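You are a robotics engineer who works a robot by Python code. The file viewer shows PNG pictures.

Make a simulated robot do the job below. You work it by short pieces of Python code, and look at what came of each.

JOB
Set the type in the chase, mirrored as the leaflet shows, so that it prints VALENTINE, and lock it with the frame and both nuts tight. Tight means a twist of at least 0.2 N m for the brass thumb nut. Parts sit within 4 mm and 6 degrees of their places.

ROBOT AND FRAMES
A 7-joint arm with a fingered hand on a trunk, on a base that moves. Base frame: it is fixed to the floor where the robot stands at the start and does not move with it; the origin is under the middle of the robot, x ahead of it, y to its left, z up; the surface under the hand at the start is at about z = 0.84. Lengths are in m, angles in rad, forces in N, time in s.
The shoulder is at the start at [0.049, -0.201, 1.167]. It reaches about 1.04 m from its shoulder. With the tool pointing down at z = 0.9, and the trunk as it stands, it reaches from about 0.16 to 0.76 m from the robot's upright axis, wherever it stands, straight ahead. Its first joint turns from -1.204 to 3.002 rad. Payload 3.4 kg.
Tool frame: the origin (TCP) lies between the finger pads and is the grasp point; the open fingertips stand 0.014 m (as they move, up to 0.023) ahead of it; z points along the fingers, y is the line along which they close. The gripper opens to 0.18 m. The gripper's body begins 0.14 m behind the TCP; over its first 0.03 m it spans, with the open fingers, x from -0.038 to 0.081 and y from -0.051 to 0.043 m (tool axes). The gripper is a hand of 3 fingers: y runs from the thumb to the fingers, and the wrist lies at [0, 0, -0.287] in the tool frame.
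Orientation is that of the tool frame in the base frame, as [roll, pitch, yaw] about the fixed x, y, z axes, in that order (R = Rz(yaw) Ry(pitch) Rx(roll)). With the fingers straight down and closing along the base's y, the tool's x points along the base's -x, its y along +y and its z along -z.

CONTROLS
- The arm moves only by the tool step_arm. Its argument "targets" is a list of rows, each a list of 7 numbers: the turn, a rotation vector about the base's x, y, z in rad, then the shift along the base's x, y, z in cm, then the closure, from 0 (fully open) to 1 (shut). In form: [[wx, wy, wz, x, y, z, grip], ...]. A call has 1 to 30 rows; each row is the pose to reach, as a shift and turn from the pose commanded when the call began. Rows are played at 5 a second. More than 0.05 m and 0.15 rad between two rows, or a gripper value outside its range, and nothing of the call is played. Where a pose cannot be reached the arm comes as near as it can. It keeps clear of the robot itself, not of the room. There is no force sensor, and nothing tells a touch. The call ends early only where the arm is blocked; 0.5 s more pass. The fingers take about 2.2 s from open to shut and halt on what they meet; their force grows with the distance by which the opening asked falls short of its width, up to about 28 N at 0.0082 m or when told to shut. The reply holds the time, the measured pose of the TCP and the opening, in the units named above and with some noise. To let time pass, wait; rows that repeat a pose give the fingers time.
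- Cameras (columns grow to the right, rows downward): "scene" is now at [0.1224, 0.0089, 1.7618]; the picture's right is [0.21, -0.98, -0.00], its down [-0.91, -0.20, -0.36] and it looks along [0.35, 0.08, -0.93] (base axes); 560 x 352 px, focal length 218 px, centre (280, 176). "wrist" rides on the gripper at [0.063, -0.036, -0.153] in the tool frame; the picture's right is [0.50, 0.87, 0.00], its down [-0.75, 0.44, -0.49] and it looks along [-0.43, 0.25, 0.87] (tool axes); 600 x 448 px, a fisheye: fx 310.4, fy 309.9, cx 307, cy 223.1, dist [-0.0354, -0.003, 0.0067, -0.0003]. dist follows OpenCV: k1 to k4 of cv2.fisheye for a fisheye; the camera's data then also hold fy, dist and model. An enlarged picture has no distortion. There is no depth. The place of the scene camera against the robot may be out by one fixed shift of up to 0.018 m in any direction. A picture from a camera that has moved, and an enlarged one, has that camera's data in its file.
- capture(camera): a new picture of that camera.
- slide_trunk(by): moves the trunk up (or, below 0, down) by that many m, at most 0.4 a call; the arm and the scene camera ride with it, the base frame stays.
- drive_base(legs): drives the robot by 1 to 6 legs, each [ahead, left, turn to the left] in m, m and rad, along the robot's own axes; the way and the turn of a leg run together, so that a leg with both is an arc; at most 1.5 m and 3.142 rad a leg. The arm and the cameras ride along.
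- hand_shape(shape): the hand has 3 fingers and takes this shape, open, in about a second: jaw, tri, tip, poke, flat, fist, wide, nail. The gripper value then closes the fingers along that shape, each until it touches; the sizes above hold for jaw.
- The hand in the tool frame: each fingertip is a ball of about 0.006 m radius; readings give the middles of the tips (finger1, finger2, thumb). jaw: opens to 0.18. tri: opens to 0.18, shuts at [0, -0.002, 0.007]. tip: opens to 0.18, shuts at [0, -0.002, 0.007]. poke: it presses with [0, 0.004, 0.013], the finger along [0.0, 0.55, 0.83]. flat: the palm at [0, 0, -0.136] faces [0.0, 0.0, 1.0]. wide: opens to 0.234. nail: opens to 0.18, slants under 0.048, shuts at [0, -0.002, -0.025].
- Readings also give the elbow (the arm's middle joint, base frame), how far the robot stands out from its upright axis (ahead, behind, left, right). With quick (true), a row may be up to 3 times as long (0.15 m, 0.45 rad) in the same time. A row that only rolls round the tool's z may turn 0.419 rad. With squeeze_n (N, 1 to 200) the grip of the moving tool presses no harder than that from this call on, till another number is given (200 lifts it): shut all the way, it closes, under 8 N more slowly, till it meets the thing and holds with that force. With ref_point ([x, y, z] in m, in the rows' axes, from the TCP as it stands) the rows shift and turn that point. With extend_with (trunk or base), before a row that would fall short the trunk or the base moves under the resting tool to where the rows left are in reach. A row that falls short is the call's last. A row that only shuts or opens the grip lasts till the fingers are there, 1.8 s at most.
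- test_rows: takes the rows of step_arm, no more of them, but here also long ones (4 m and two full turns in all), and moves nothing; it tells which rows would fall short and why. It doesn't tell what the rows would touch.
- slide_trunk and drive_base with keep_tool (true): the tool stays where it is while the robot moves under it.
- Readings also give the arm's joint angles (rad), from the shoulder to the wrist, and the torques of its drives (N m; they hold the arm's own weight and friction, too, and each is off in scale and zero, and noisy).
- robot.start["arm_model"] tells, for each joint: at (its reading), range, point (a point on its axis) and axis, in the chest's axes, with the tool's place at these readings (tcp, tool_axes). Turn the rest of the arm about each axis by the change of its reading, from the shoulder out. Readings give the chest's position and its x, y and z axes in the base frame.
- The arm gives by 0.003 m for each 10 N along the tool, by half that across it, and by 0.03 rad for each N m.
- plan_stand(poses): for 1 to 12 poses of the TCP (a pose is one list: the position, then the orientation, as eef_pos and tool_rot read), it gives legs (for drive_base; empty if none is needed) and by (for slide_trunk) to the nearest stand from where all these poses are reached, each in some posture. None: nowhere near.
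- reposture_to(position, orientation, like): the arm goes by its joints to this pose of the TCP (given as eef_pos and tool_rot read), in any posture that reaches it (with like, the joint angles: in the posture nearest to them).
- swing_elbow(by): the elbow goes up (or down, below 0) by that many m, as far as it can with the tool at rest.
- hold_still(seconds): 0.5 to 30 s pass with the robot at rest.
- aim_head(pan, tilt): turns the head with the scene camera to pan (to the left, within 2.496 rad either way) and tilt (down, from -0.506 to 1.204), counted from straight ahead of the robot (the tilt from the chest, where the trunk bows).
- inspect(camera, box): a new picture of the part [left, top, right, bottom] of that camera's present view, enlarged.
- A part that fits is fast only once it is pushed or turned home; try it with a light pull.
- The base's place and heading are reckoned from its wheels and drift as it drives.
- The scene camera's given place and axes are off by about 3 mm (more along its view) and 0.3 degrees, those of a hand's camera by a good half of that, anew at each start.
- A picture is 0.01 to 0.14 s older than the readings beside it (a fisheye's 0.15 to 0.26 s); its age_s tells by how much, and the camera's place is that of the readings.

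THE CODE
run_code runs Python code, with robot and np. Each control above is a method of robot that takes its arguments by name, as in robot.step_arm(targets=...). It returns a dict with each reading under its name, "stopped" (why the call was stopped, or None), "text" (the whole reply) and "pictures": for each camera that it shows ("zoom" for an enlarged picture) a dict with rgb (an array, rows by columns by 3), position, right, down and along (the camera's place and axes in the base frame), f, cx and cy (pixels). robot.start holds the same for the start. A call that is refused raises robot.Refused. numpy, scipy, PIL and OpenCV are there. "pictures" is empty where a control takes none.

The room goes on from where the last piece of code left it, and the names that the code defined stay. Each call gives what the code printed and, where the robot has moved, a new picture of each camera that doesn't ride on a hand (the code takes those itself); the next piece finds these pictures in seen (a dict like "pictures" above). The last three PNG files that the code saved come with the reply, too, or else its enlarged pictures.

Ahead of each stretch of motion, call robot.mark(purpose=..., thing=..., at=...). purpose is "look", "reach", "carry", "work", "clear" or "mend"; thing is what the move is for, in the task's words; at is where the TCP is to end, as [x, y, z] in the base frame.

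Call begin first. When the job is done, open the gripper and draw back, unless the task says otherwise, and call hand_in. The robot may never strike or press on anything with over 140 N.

Request:
begin()

```text
The code runs in /workdir/runs/start0.
time_s: 0.0
eef_pos: [0.4427, 0.0305, 1.0973]
tool_rot: [3.138, -0.002, -3.142]
width: 0.1802
shape: jaw
fingertips: [[0.083, 0.0482, 0.0074], [-0.0831, 0.0482, 0.0068], [-0.0001, -0.0963, 0.0069]]
joint angles: [1.894, 0.339, -1.283, 1.646, -1.319, 1.909, 2.953]
joint torques: [24.38, -1.58, 9.43, -2.85, 0.91, 0.04, -0.07]
elbow: [0.4108, -0.3024, 1.2571]
trunk travel left (down, up): [-0.275, 0.267]
robot x, y, heading: [-0.0, -0.0005, 0.0]
stands out: [0.553, 0.256, 0.239, 0.377]
chest position: [0.0337, -0.0028, 1.1672]
chest axes: [[0.995, 0.0003, -0.0994], [0.0, 1.0, 0.0026], [0.0994, -0.0025, 0.995]]
head pan, tilt: [0.216, 1.201]
at 0 s; pictures: scene
```

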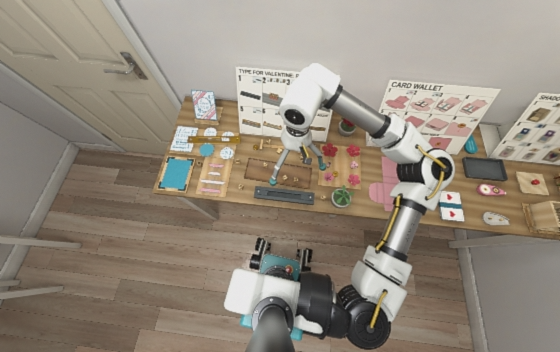

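```python
from PIL import Image
import json
def save(p,name):
    Image.fromarray(np.asarray(p['rgb']).astype(np.uint8)).save(name)
print({k:(v if k!='pictures' else None) for k,v in robot.start.items()})
r=robot.inspect(camera='scene',box=[230,60,340,145]); p=r['pictures']['zoom']; save(p,'a.png'); print({k:v for k,v in p.items() if k!='rgb'}, p['rgb'].shape)
r=robot.inspect(camera='scene',box=[230,140,340,210]); save(r['pictures']['zoom'],'b.png')
r=robot.capture(camera='wrist'); p=r['pictures']['wrist']; save(p,'c.png'); print({k:v for k,v in p.items() if k!='rgb'})
```

```text
{'stopped': None, 'text': 'time_s: 0.0\neef_pos: [0.4427, 0.0305, 1.0973]\ntool_rot: [3.138, -0.002, -3.142]\nwidth: 0.1802\nshape: jaw\nfingertips: [[0.083, 0.0482, 0.0074], [-0.0831, 0.0482, 0.0068], [-0.0001, -0.0963, 0.0069]]\njoint angles: [1.894, 0.339, -1.283, 1.646, -1.319, 1.909, 2.953]\njoint torques: [24.38, -1.58, 9.43, -2.85, 0.91, 0.04, -0.07]\nelbow: [0.4108, -0.3024, 1.2571]\ntrunk travel left (down, up): [-0.275, 0.267]\nrobot x, y, heading: [-0.0, -0.0005, 0.0]\nstands out: [0.553, 0.256, 0.239, 0.377]\nchest position: [0.0337, -0.0028, 1.1672]\nchest axes: [[0.995, 0.0003, -0.0994], [0.0, 1.0, 0.0026], [0.0994, -0.0025, 0.995]]\nhead pan, tilt: [0.216, 1.201]', 'time_s': 0.0, 'eef_pos': [0.4427, 0.0305, 1.0973], 'tool_rot': [3.138, -0.002, -3.142], 'width': 0.1802, 'shape': 'jaw', 'fingertips': [[0.083, 0.0482, 0.0074], [-0.0831, 0.0482, 0.0068], [-0.0001, -0.0963, 0.0069]], 'joint angles': [1.894, 0.339, -1.283, 1.646, -1.319, 1.909, 2.953], 'joint torques': [24.38, -1.58, 9.43, -2.85, 0.91, 0.04, -0.07], 'elbow': [0.4108, -0.3024, 1.2571], 'trunk travel left (down, up)': [-0.275, 0.267], 'robot x, y, heading': [-0.0, -0.0005, 0.0], 'stands out': [0.553, 0.256, 0.239, 0.377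], 'chest position': [0.0337, -0.0028, 1.1672], 'chest axes': [[0.995, 0.0003, -0.0994], [0.0, 1.0, 0.0026], [0.0994, -0.0025, 0.995]], 'head pan, tilt': [0.216, 1.201], 'pictures': None, 'arm_model': {'at': [1.89298, 0.33842, -1.28282, 1.64619, -1.31982, 1.90939, 2.95222], 'range': [[-1.15192, 2.96706], [-0.40143, 2.56563], [-2.56563, 2.56563], [0.03491, 2.51327], [-2.86234, 2.86234], [-2.00713, 2.00713], [-3.00197, 3.00197]], 'point': [[0.0156, -0.1231, 0.0006], [0.0156, -0.198, 0.0008], [0.1187, -0.2363, 0.0358], [0.3662, -0.2965, 0.1292], [0.4116, -0.1995, 0.1789], [0.3813, 0.0371, 0.2555], [0.3869, 0.0369, 0.2008]], 'axis': [[-0.0003, -1.0, 0.0025], [0.3201, -0.0025, -0.9474], [0.8935, -0.3315, 0.3028], [-0.3964, -0.2655, 0.8789], [0.143, 0.9277, 0.3448], [-0.9769, 0.1882, -0.1011], [0.1021, -0.0041, -0.9948]], 'slides': [False, False, False, False, False, False, False], 'tcp': [0.4106, 0.0359, -0.0302], 'tool_axes': [[-0.9948, 0.0, -0.1021], [0.0004, 1.0, -0.0041], [0.1021, -0.0041, -0.9948]]}}
{'position': array([0.1224, 0.0089, 1.7618]), 'right': array([ 0.2148, -0.9766, -0.0033]), 'down': array([-0.9116, -0.1993, -0.3595]), 'along': array([ 0.3504,  0.0802, -0.9331]), 'f': 902.2, 'cx': 259.3, 'cy': 480.4, 'age_s': 0.024} (352, 560, 3)
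{'position': array([ 0.3806, -0.0068,  1.248 ]), 'right': array([-0.5002,  0.8659,  0.0024]), 'down': array([0.7549, 0.4347, 0.491 ]), 'along': array([ 0.4241,  0.2474, -0.8711]), 'f': 310.4, 'cx': 307.0, 'cy': 223.1, 'fy': 309.9, 'dist': array([-0.0354, -0.003 ,  0.0067, -0.0003]), 'model': 'fisheye', 'age_s': 0.236}
at 0 s; pictures: a.png, b.png, c.png
```

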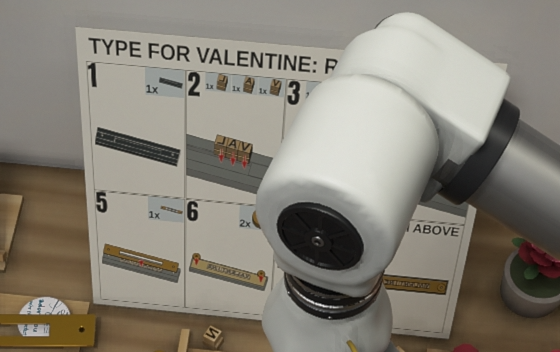

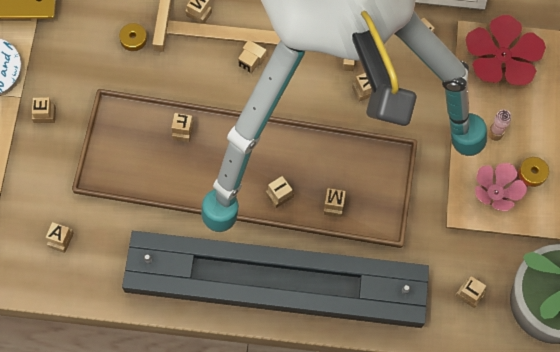

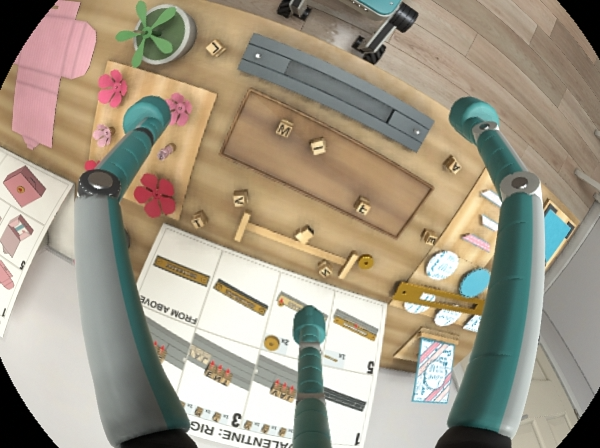

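```python
def zoom(cam,box,name=None,rot=0,up=1):
    r=robot.inspect(camera=cam,box=box); p=r['pictures']['zoom']
    if name:
        im=Image.fromarray(np.asarray(p['rgb']).astype(np.uint8))
        if up!=1: im=im.resize((int(im.width*up),int(im.height*up)),Image.LANCZOS)
        if rot: im=im.rotate(rot,expand=True)
        im.save(name)
    return p
p=zoom('wrist',[130,220,400,448],'a.png',180,1.6); print({k:v for k,v in p.items() if k!='rgb'}, p['rgb'].shape)
p=zoom('wrist',[140,235,280,340],'b.png',180,1.6)
p=zoom('wrist',[260,270,400,375],'c.png',180,1.6)
```

```text
{'position': array([ 0.3806, -0.0068,  1.248 ]), 'right': array([-0.5002,  0.8659,  0.0024]), 'down': array([0.7549, 0.4347, 0.491 ]), 'along': array([ 0.4241,  0.2474, -0.8711]), 'f': 475.6, 'cx': 411.8, 'cy': 40.5, 'age_s': 0.236} (600, 600, 3)
at 0 s; pictures: a.png, b.png, c.png
```

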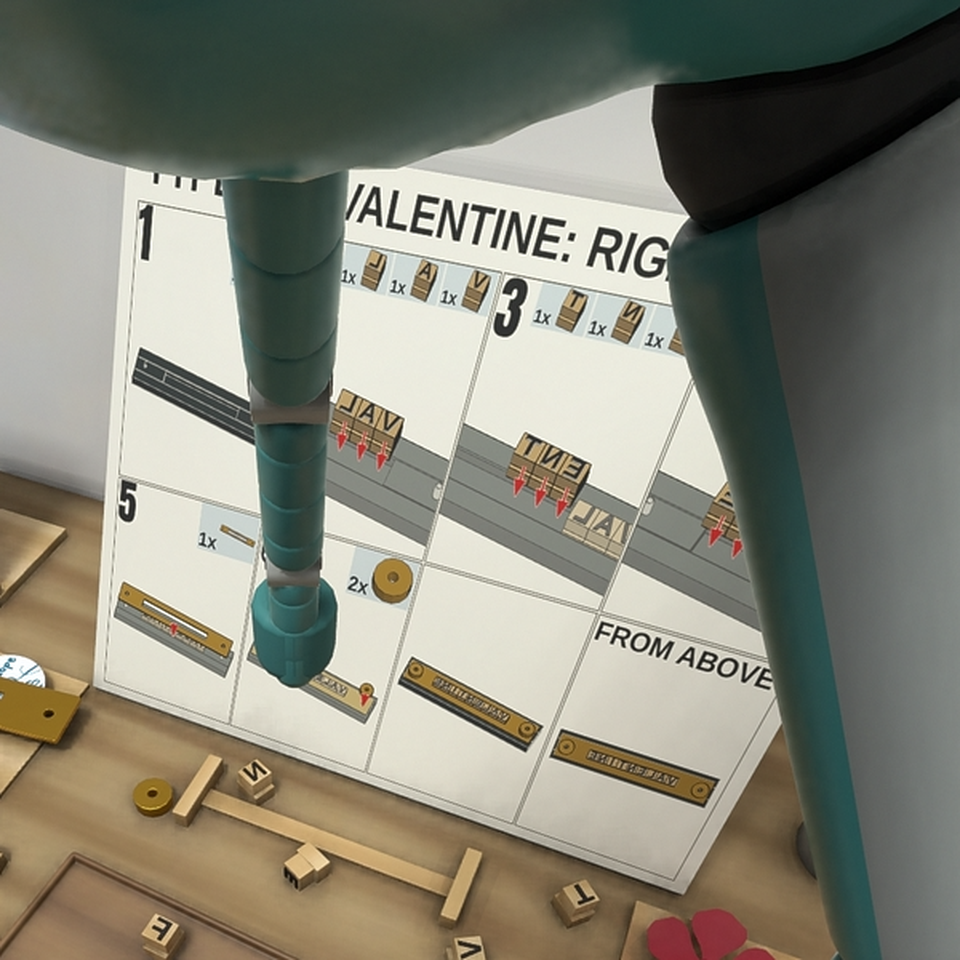

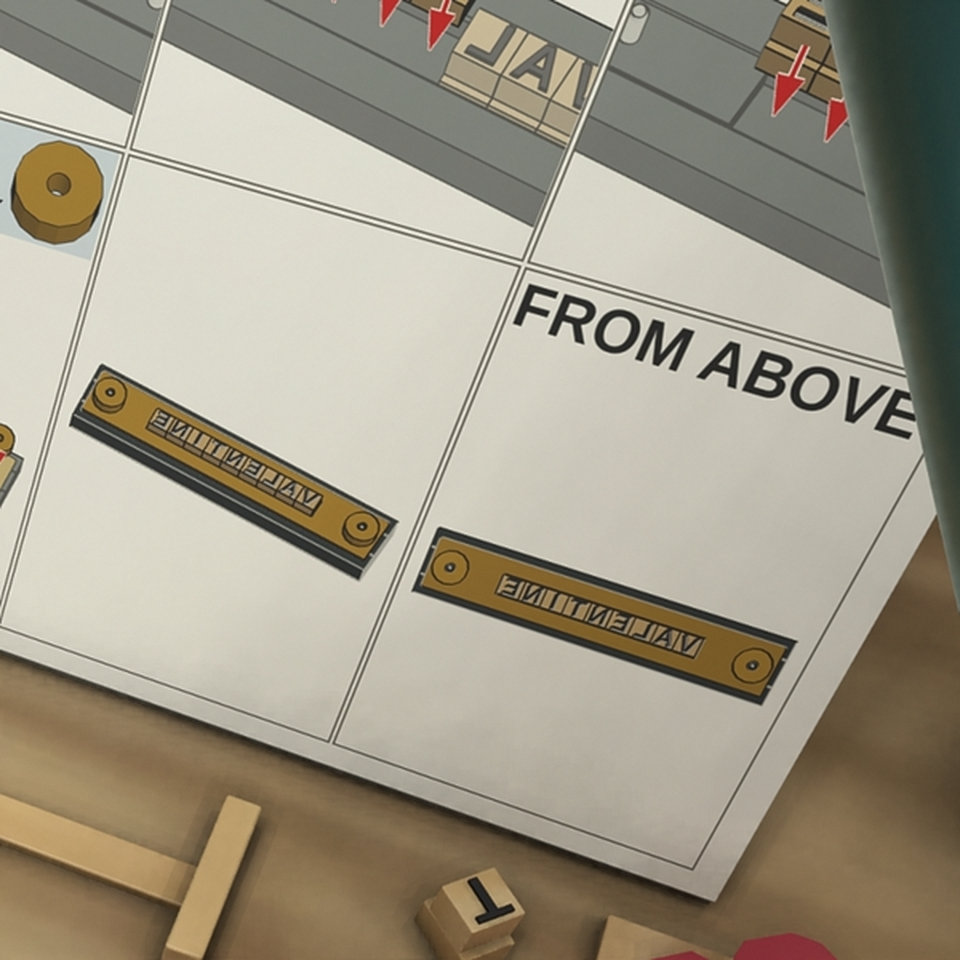

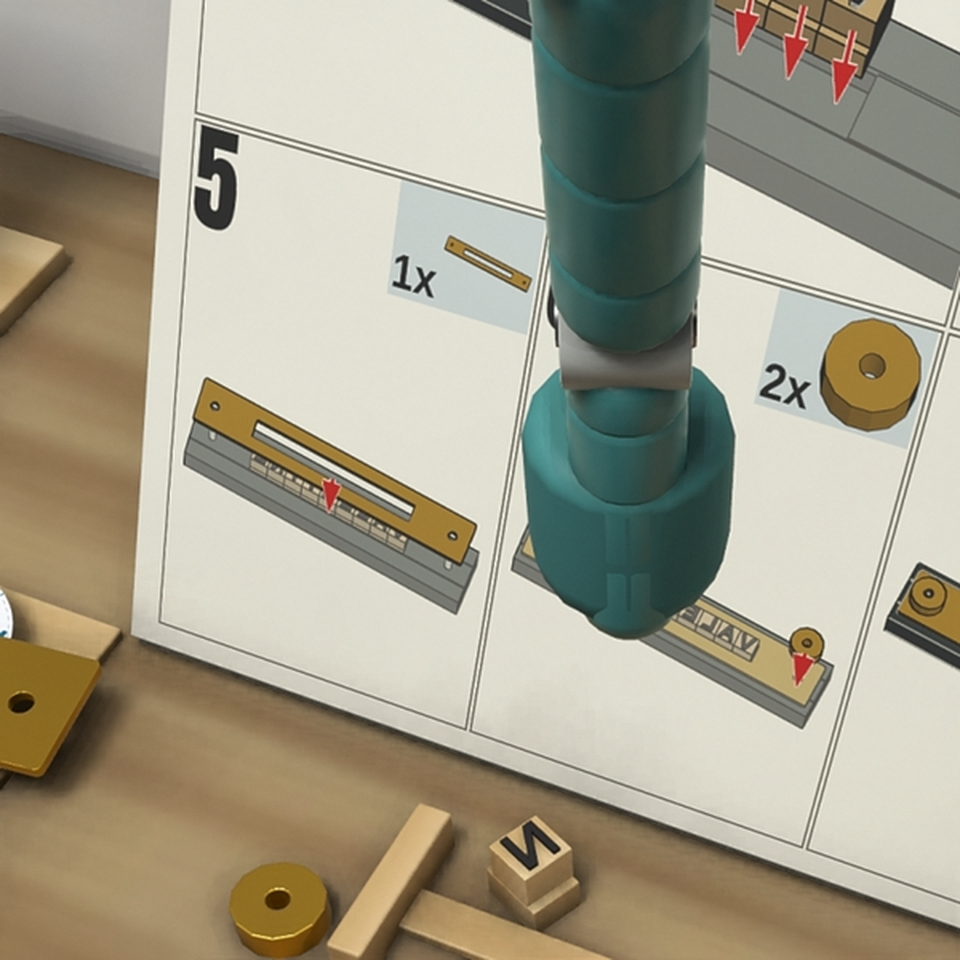

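```python
import cv2
from scipy.spatial.transform import Rotation as Rot
def proj(p,P):
    P=np.asarray(P,float); d=P-p['position']
    x=d@p['right']; y=d@p['down']; z=d@p['along']
    if p.get('model')=='fisheye':
        r=np.hypot(x,y); th=np.arctan2(r,z); k=p['dist']
        td=th*(1+k[0]*th**2+k[1]*th**4+k[2]*th**6+k[3]*th**8)
        s=td/np.maximum(r,1e-12)
        return np.stack([p['f']*x*s+p['cx'],p['fy']*y*s+p['cy']],-1)
    return np.stack([p['f']*x/z+p['cx'],p['f']*y/z+p['cy']],-1)
def ray(p,u,v):
    if p.get('model')=='fisheye':
        x=(u-p['cx'])/p['f']; y=(v-p['cy'])/p['fy']; td=np.hypot(x,y); th=td;k=p['dist']
        for _ in range(20): th=td/(1+k[0]*th**2+k[1]*th**4+k[2]*th**6+k[3]*th**8)
        d=np.sin(th)*(x*p['right']+y*p['down'])/max(td,1e-12)+np.cos(th)*p['along']
    else:
        d=(u-p['cx'])/p['f']*p['right']+(v-p['cy'])/p['f']*p['down']+p['along']
    return d/np.linalg.norm(d)
def back(p,u,v,z):
    d=ray(p,u,v); return p['position']+d*(z-p['position'][2])/d[2]
def tri(obs):
    A=np.zeros((3,3));b=np.zeros(3)
    for p,u,v in obs:
        d=ray(p,u,v);M=np.eye(3)-np.outer(d,d);A+=M;b+=M@p['position']
    X=np.linalg.solve(A,b)
    return X,[np.linalg.norm(np.cross(X-p['position'],ray(p,u,v))) for p,u,v in obs]
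def ortho(ps,x0,x1,y0,y1,z,res):
    # image: up=+x, left=+y
    xs=x1-(np.arange(int(round((x1-x0)/res)))+.5)*res; ys=y1-(np.arange(int(round((y1-y0)/res)))+.5)*res
    X,Y=np.meshgrid(xs,ys,indexing='ij'); P=np.stack([X,Y,np.full_like(X,z)],-1)
    out=np.zeros(X.shape+(3,),np.uint8); best=np.full(X.shape,-1.)
    for p in ps:
        uv=proj(p,P).astype(np.float32); h,w=p['rgb'].shape[:2]
        im=cv2.remap(np.asarray(p['rgb']).astype(np.uint8),uv[...,0],uv[...,1],cv2.INTER_CUBIC)
        m=np.minimum(np.minimum(uv[...,0],w-1-uv[...,0]),np.minimum(uv[...,1],h-1-uv[...,1]))
        sc=np.where(m>0,p['f']+m*1e-3,-1); sel=sc>best; out[sel]=im[sel]; best[sel]=sc[sel]
    return out
def grid(im,x1,y1,res,step):
    im=im.copy(); h,w=im.shape[:2]
    for k in range(int(np.ceil((x1-h*res)/step)),int(np.floor(x1/step))+1):
        r=int(round((x1-k*step)/res-.5)); cv2.line(im,(0,r),(12,r),(255,0,0),1); cv2.putText(im,'%.3f'%(k*step),(14,r+4),0,0.4,(255,0,0),1)
    for k in range(int(np.ceil((y1-w*res)/step)),int(np.floor(y1/step))+1):
        c=int(round((y1-k*step)/res-.5)); cv2.line(im,(c,0),(c,12),(255,0,0),1); cv2.putText(im,'%.3f'%(k*step),(c-18,24),0,0.4,(255,0,0),1)
    return im
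W0=robot.capture(camera='wrist')['pictures']['wrist']
Z0=[]
for u in range(130,520,70):
    for v in range(10,330,70):
        Z0.append(zoom('wrist',[u,v,u+100,v+100]))
S0=[]
for u in range(170,370,60):
    for v in range(120,200,35):
        S0.append(zoom('scene',[u,v,u+88,v+55]))
Image.fromarray(grid(ortho(Z0,0.33,0.70,-0.2,0.45,0.85,0.0005),0.70,0.45,0.0005,0.05)).save('a.png')
Image.fromarray(grid(ortho(S0,0.33,0.70,-0.2,0.45,0.85,0.0005),0.70,0.45,0.0005,0.05)).save('b.png')
```

```text
at 0 s; pictures: a.png, b.png
```

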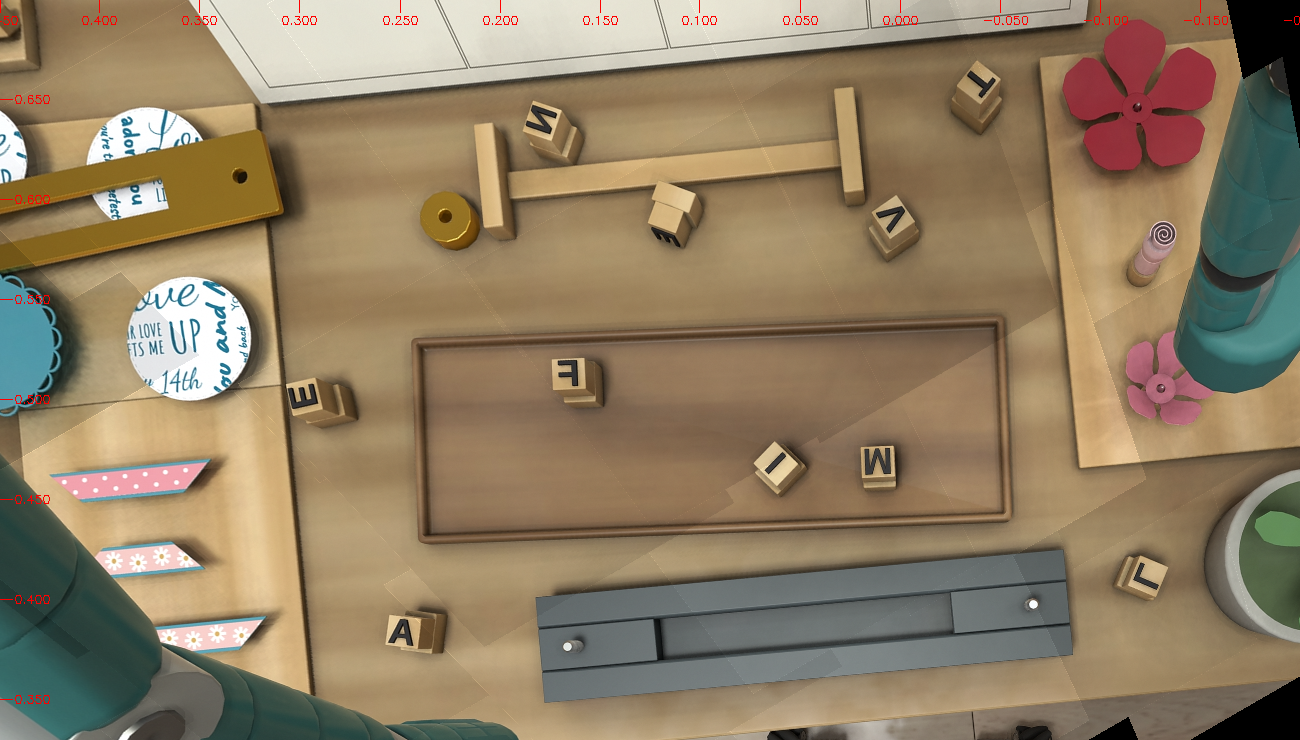

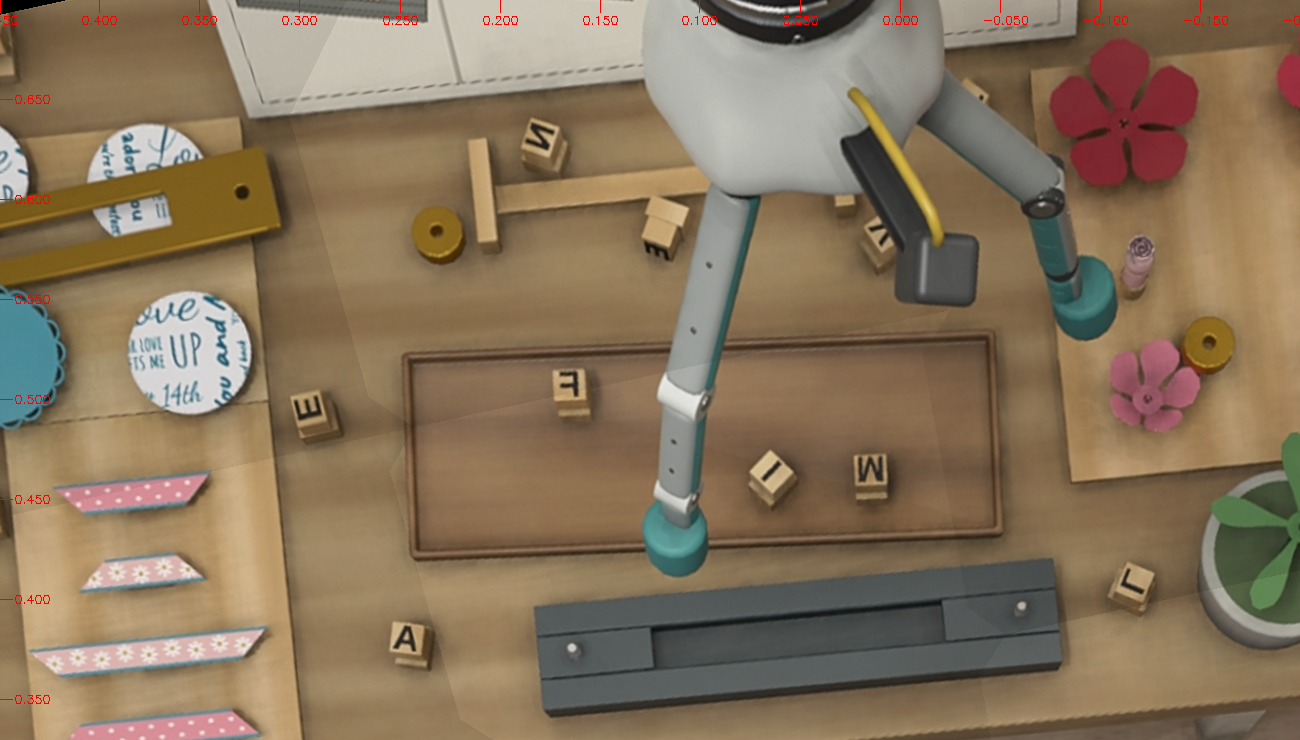

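```python
p=zoom('scene',[145,85,265,215],'a.png',0,1.8)
p=zoom('scene',[305,110,425,215],'b.png',0,1.8)
p=zoom('scene',[420,120,560,240],'c.png',0,1.8)
```

```text
at 0 s; pictures: a.png, b.png, c.png
```

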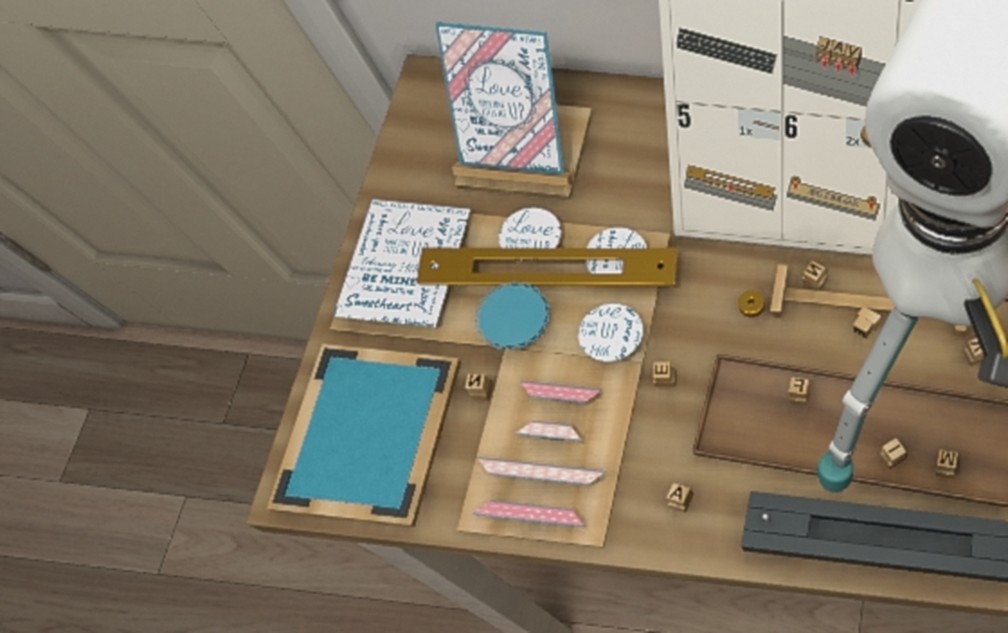

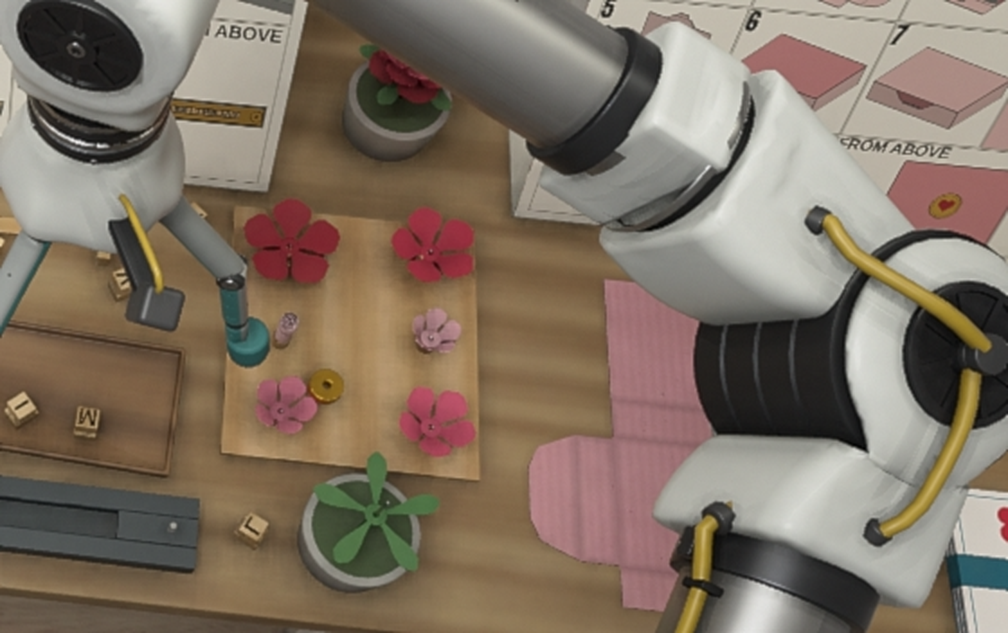

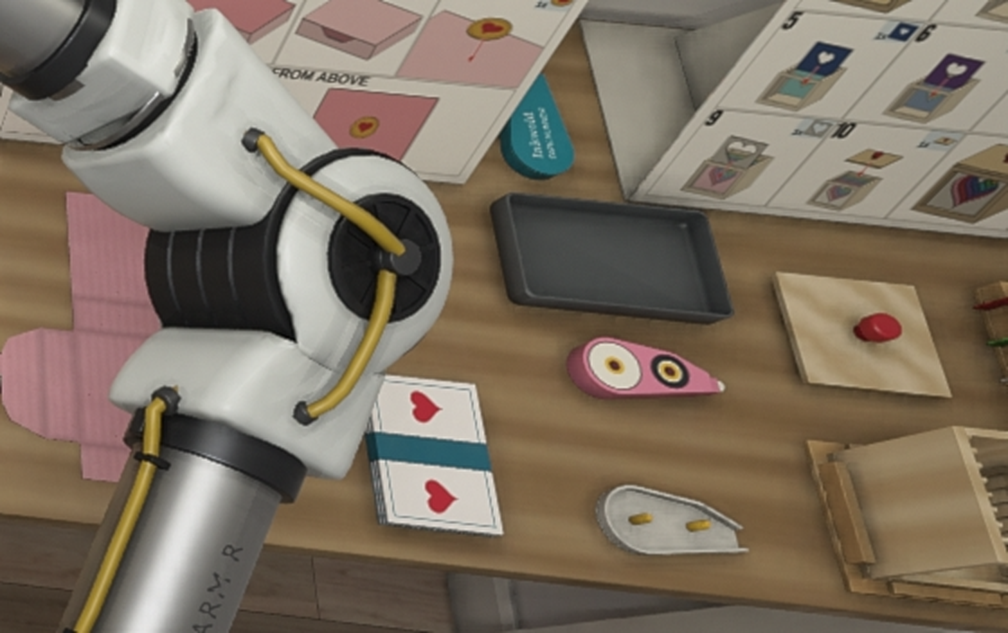

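```python
p=zoom('wrist',[380,160,580,400],'a.png',180,1.6)
p=zoom('wrist',[60,0,240,160],'b.png',180,1.6)
p=zoom('wrist',[40,120,220,300],'c.png',180,1.6)
```

```text
at 0 s; pictures: a.png, b.png, c.png
```

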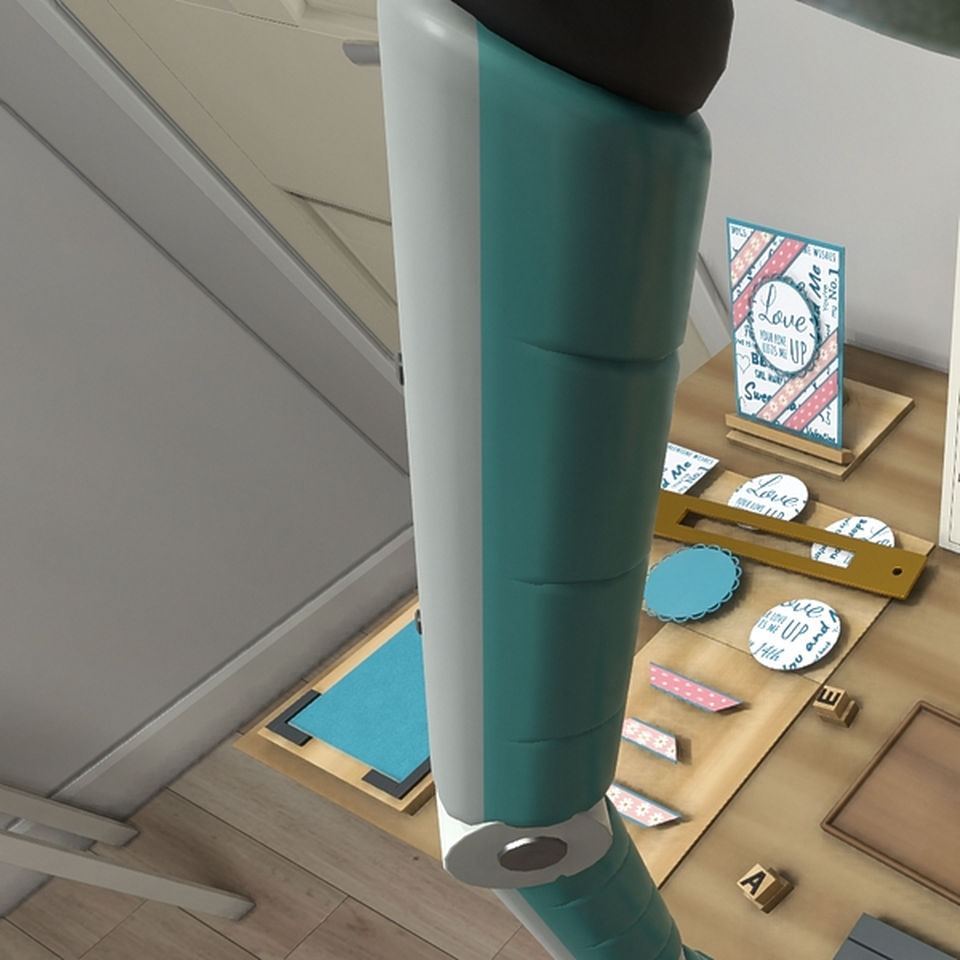

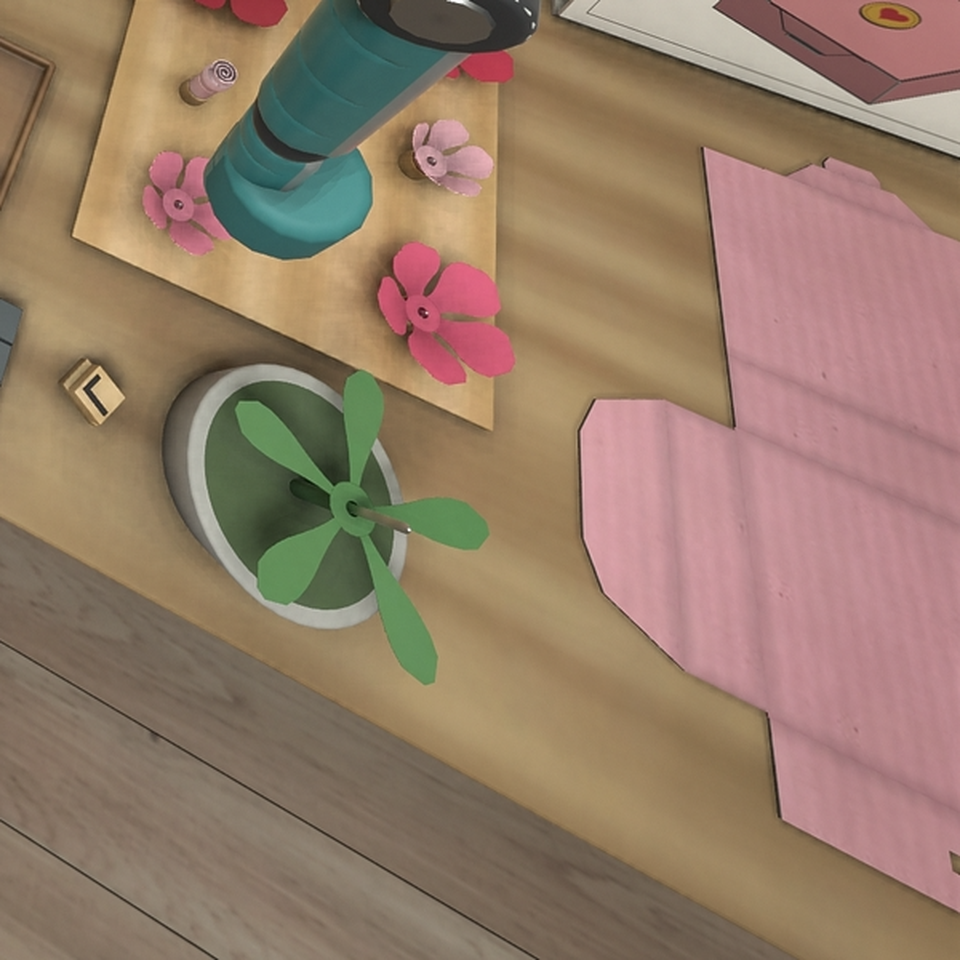

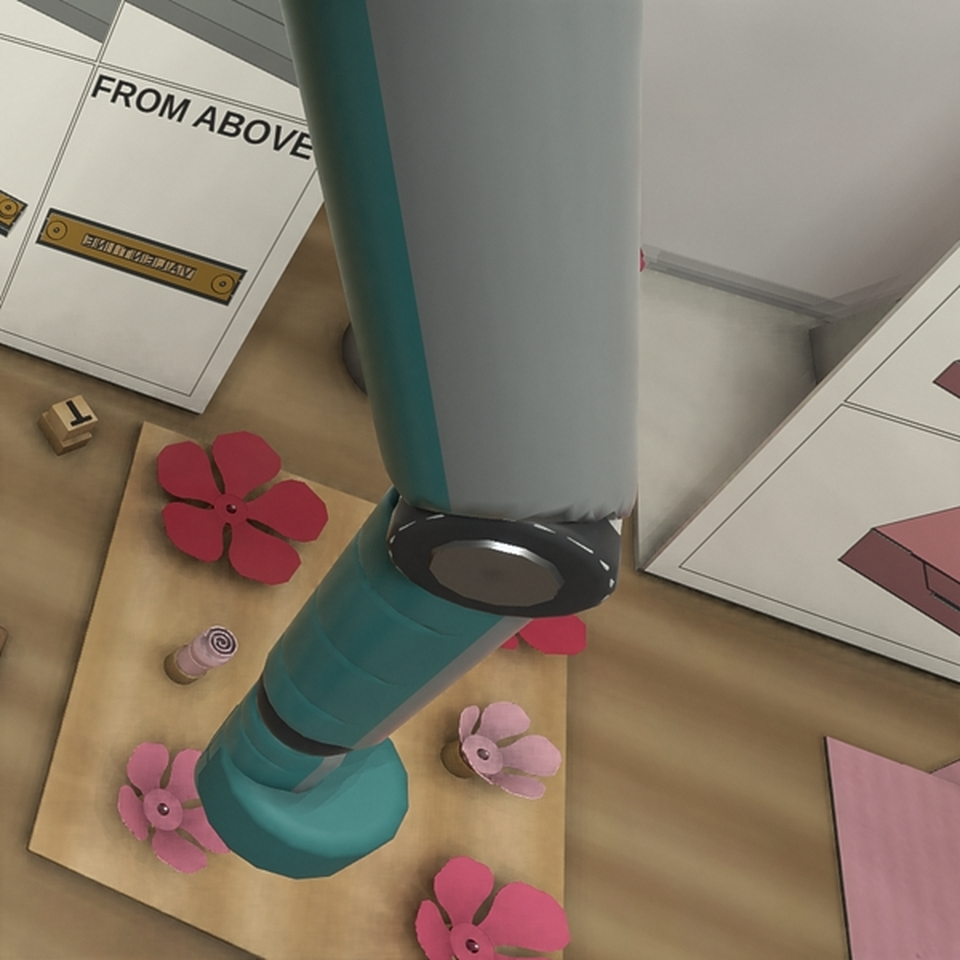

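```python
p=zoom('wrist',[225,335,305,415],'a.png',180,1.6)
p=zoom('wrist',[150,245,215,305],'b.png',180,1.6)
p=zoom('wrist',[175,330,255,410],'c.png',180,1.6)
```

```text
at 0 s; pictures: a.png, b.png, c.png
```

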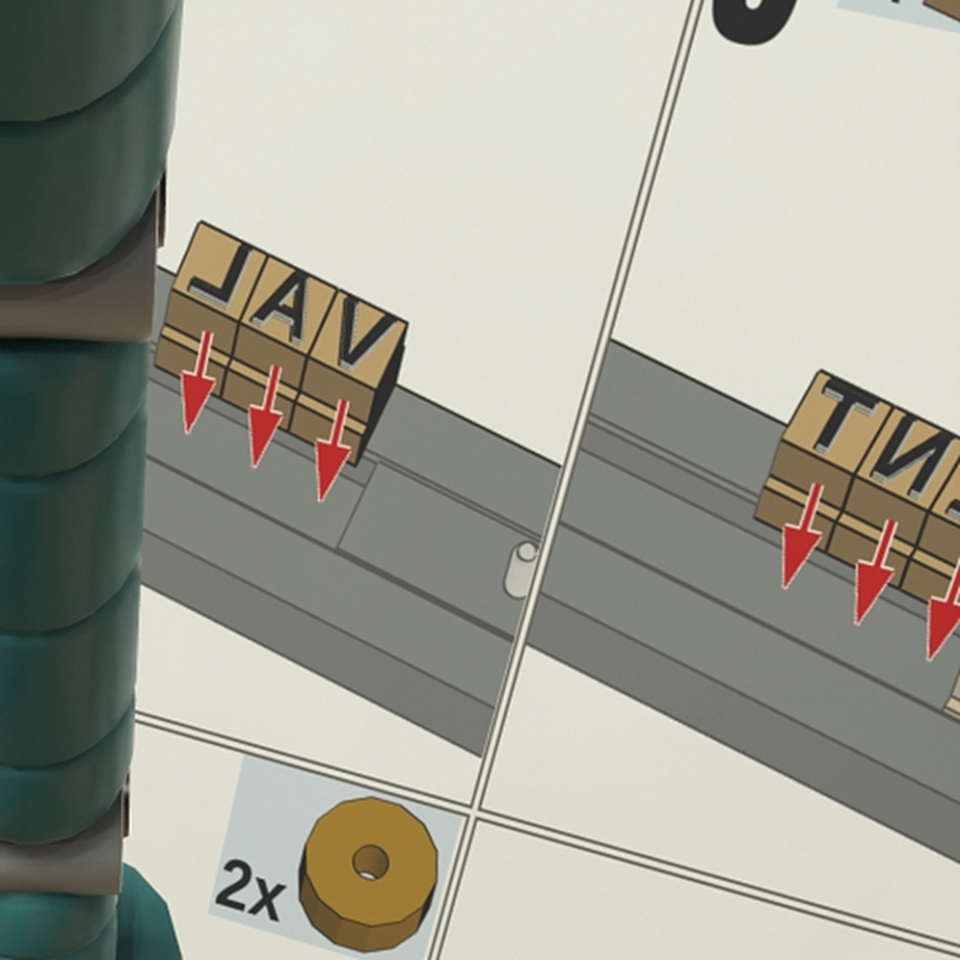

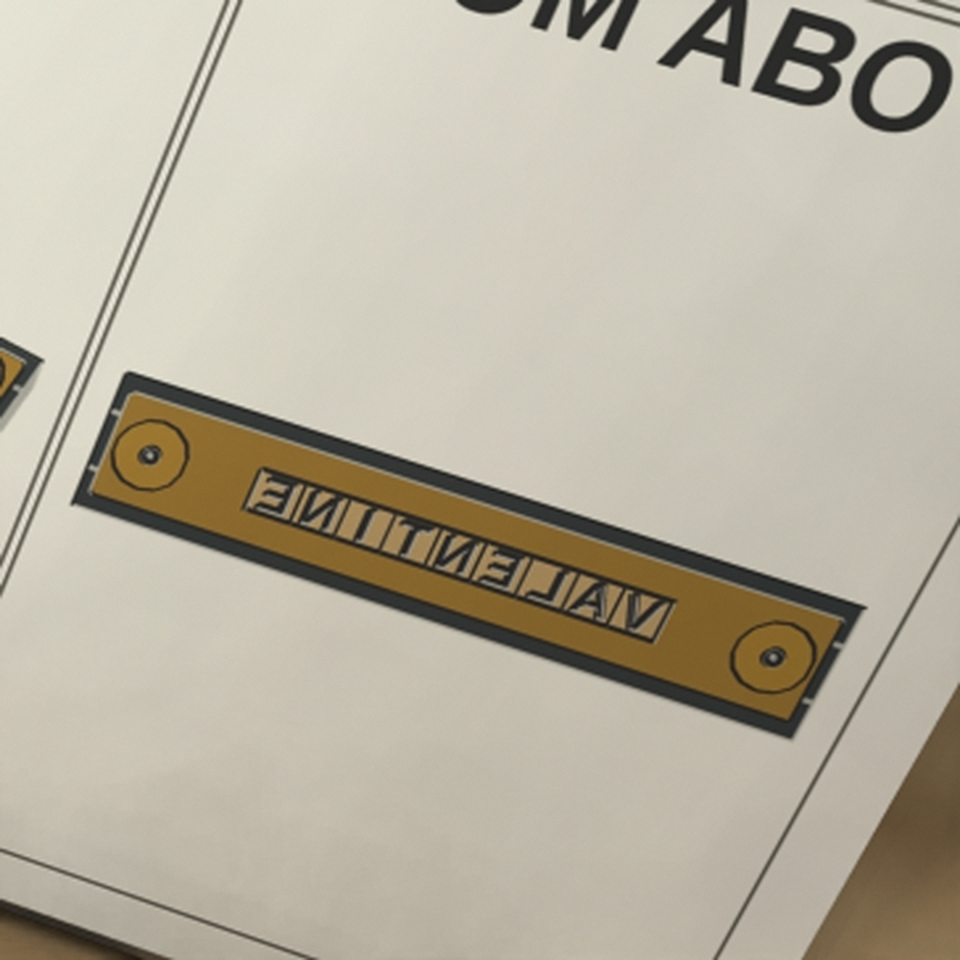

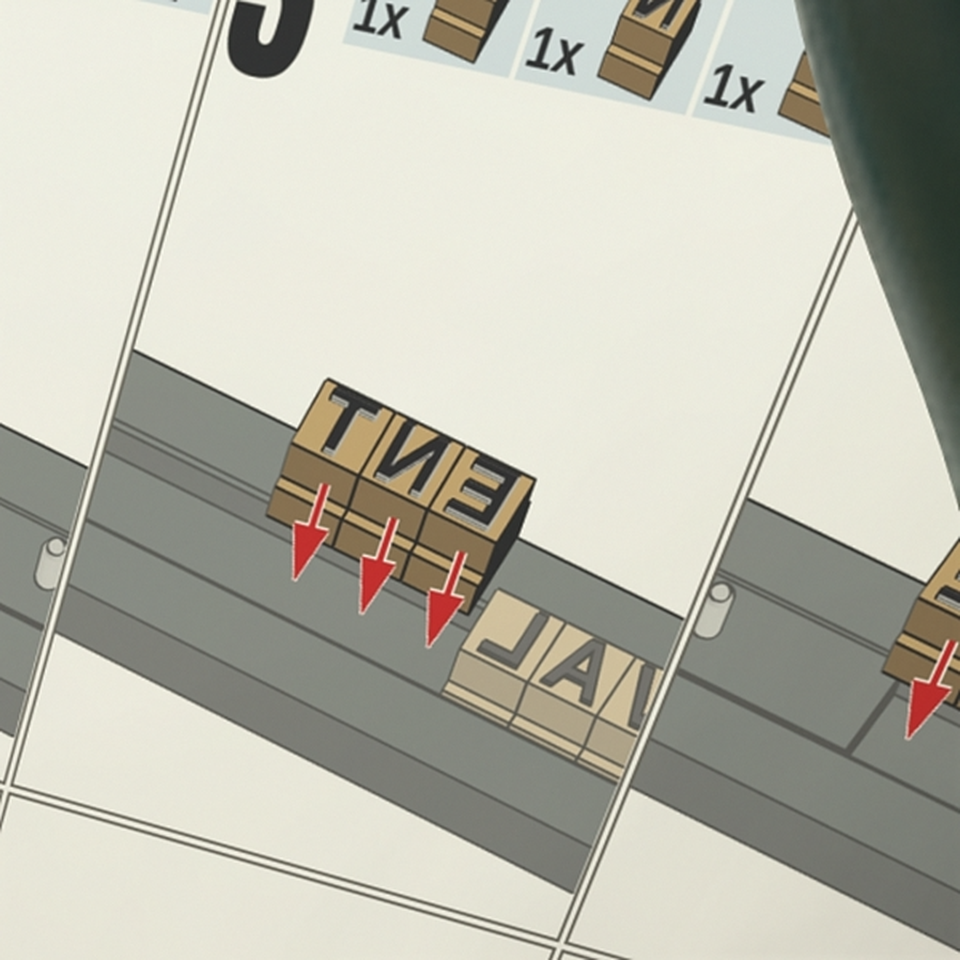

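```python
def zat(cam,P,half=30,pic=None):
    pic=pic or robot.capture(camera=cam)['pictures'][cam]
    u,v=proj(pic,P); h,w=pic['rgb'].shape[:2]
    hv=half if cam=='wrist' else half*352/560
    u=min(max(u,half),w-half); v=min(max(v,hv),h-hv)
    return zoom(cam,[int(round(u-half)),int(round(v-hv)),int(round(u+half)),int(round(v+hv))])
def tile(ims,n,name):
    h=max(i.shape[0] for i in ims); w=max(i.shape[1] for i in ims)
    out=np.zeros((h*((len(ims)+n-1)//n),w*n,3),np.uint8)
    for k,i in enumerate(ims): out[(k//n)*h:(k//n)*h+i.shape[0],(k%n)*w:(k%n)*w+i.shape[1]]=i
    Image.fromarray(out).save(name)
approx=dict(V=(0.586,0.003),A=(0.384,0.243),L=(0.411,-0.121),E1=(0.5,0.29),N1=(0.633,0.174),T=(0.652,-0.038),I=(0.466,0.06),E2=(0.592,0.113),nut1=(0.589,0.226),sL=(0.376,0.163),sR=(0.398,-0.066))
ZW={k:zat('wrist',[*v,0.85],25,W0) for k,v in approx.items()}
print({k:(p['f'],p['cx'],p['cy']) for k,p in ZW.items()})
tile([ZW[k]['rgb'][::-1,::-1] for k in ['V','A','L','E1']],2,'a.png')
tile([ZW[k]['rgb'][::-1,::-1] for k in ['N1','T','I','E2']],2,'b.png')
tile([ZW[k]['rgb'][::-1,::-1] for k in ['nut1','sL','sR']],2,'c.png')
```

```text
{'V': (2238.2, 791.3, 489.3), 'A': (2238.2, -884.2, 769.3), 'L': (2121.6, 1058.6, 1749.6), 'E1': (2238.2, -646.2, 181.3), 'N1': (2238.2, 166.3, -38.7), 'T': (2238.2, 1115.8, 323.8), 'I': (2238.2, 216.3, 876.3), 'E2': (2238.2, 314.3, 220.3), 'nut1': (2238.2, -147.7, 7.8), 'sL': (2238.2, -578.7, 1037.8), 'sR': (2238.2, 715.3, 1694.3)}
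at 0 s; pictures: a.png, b.png, c.png
```

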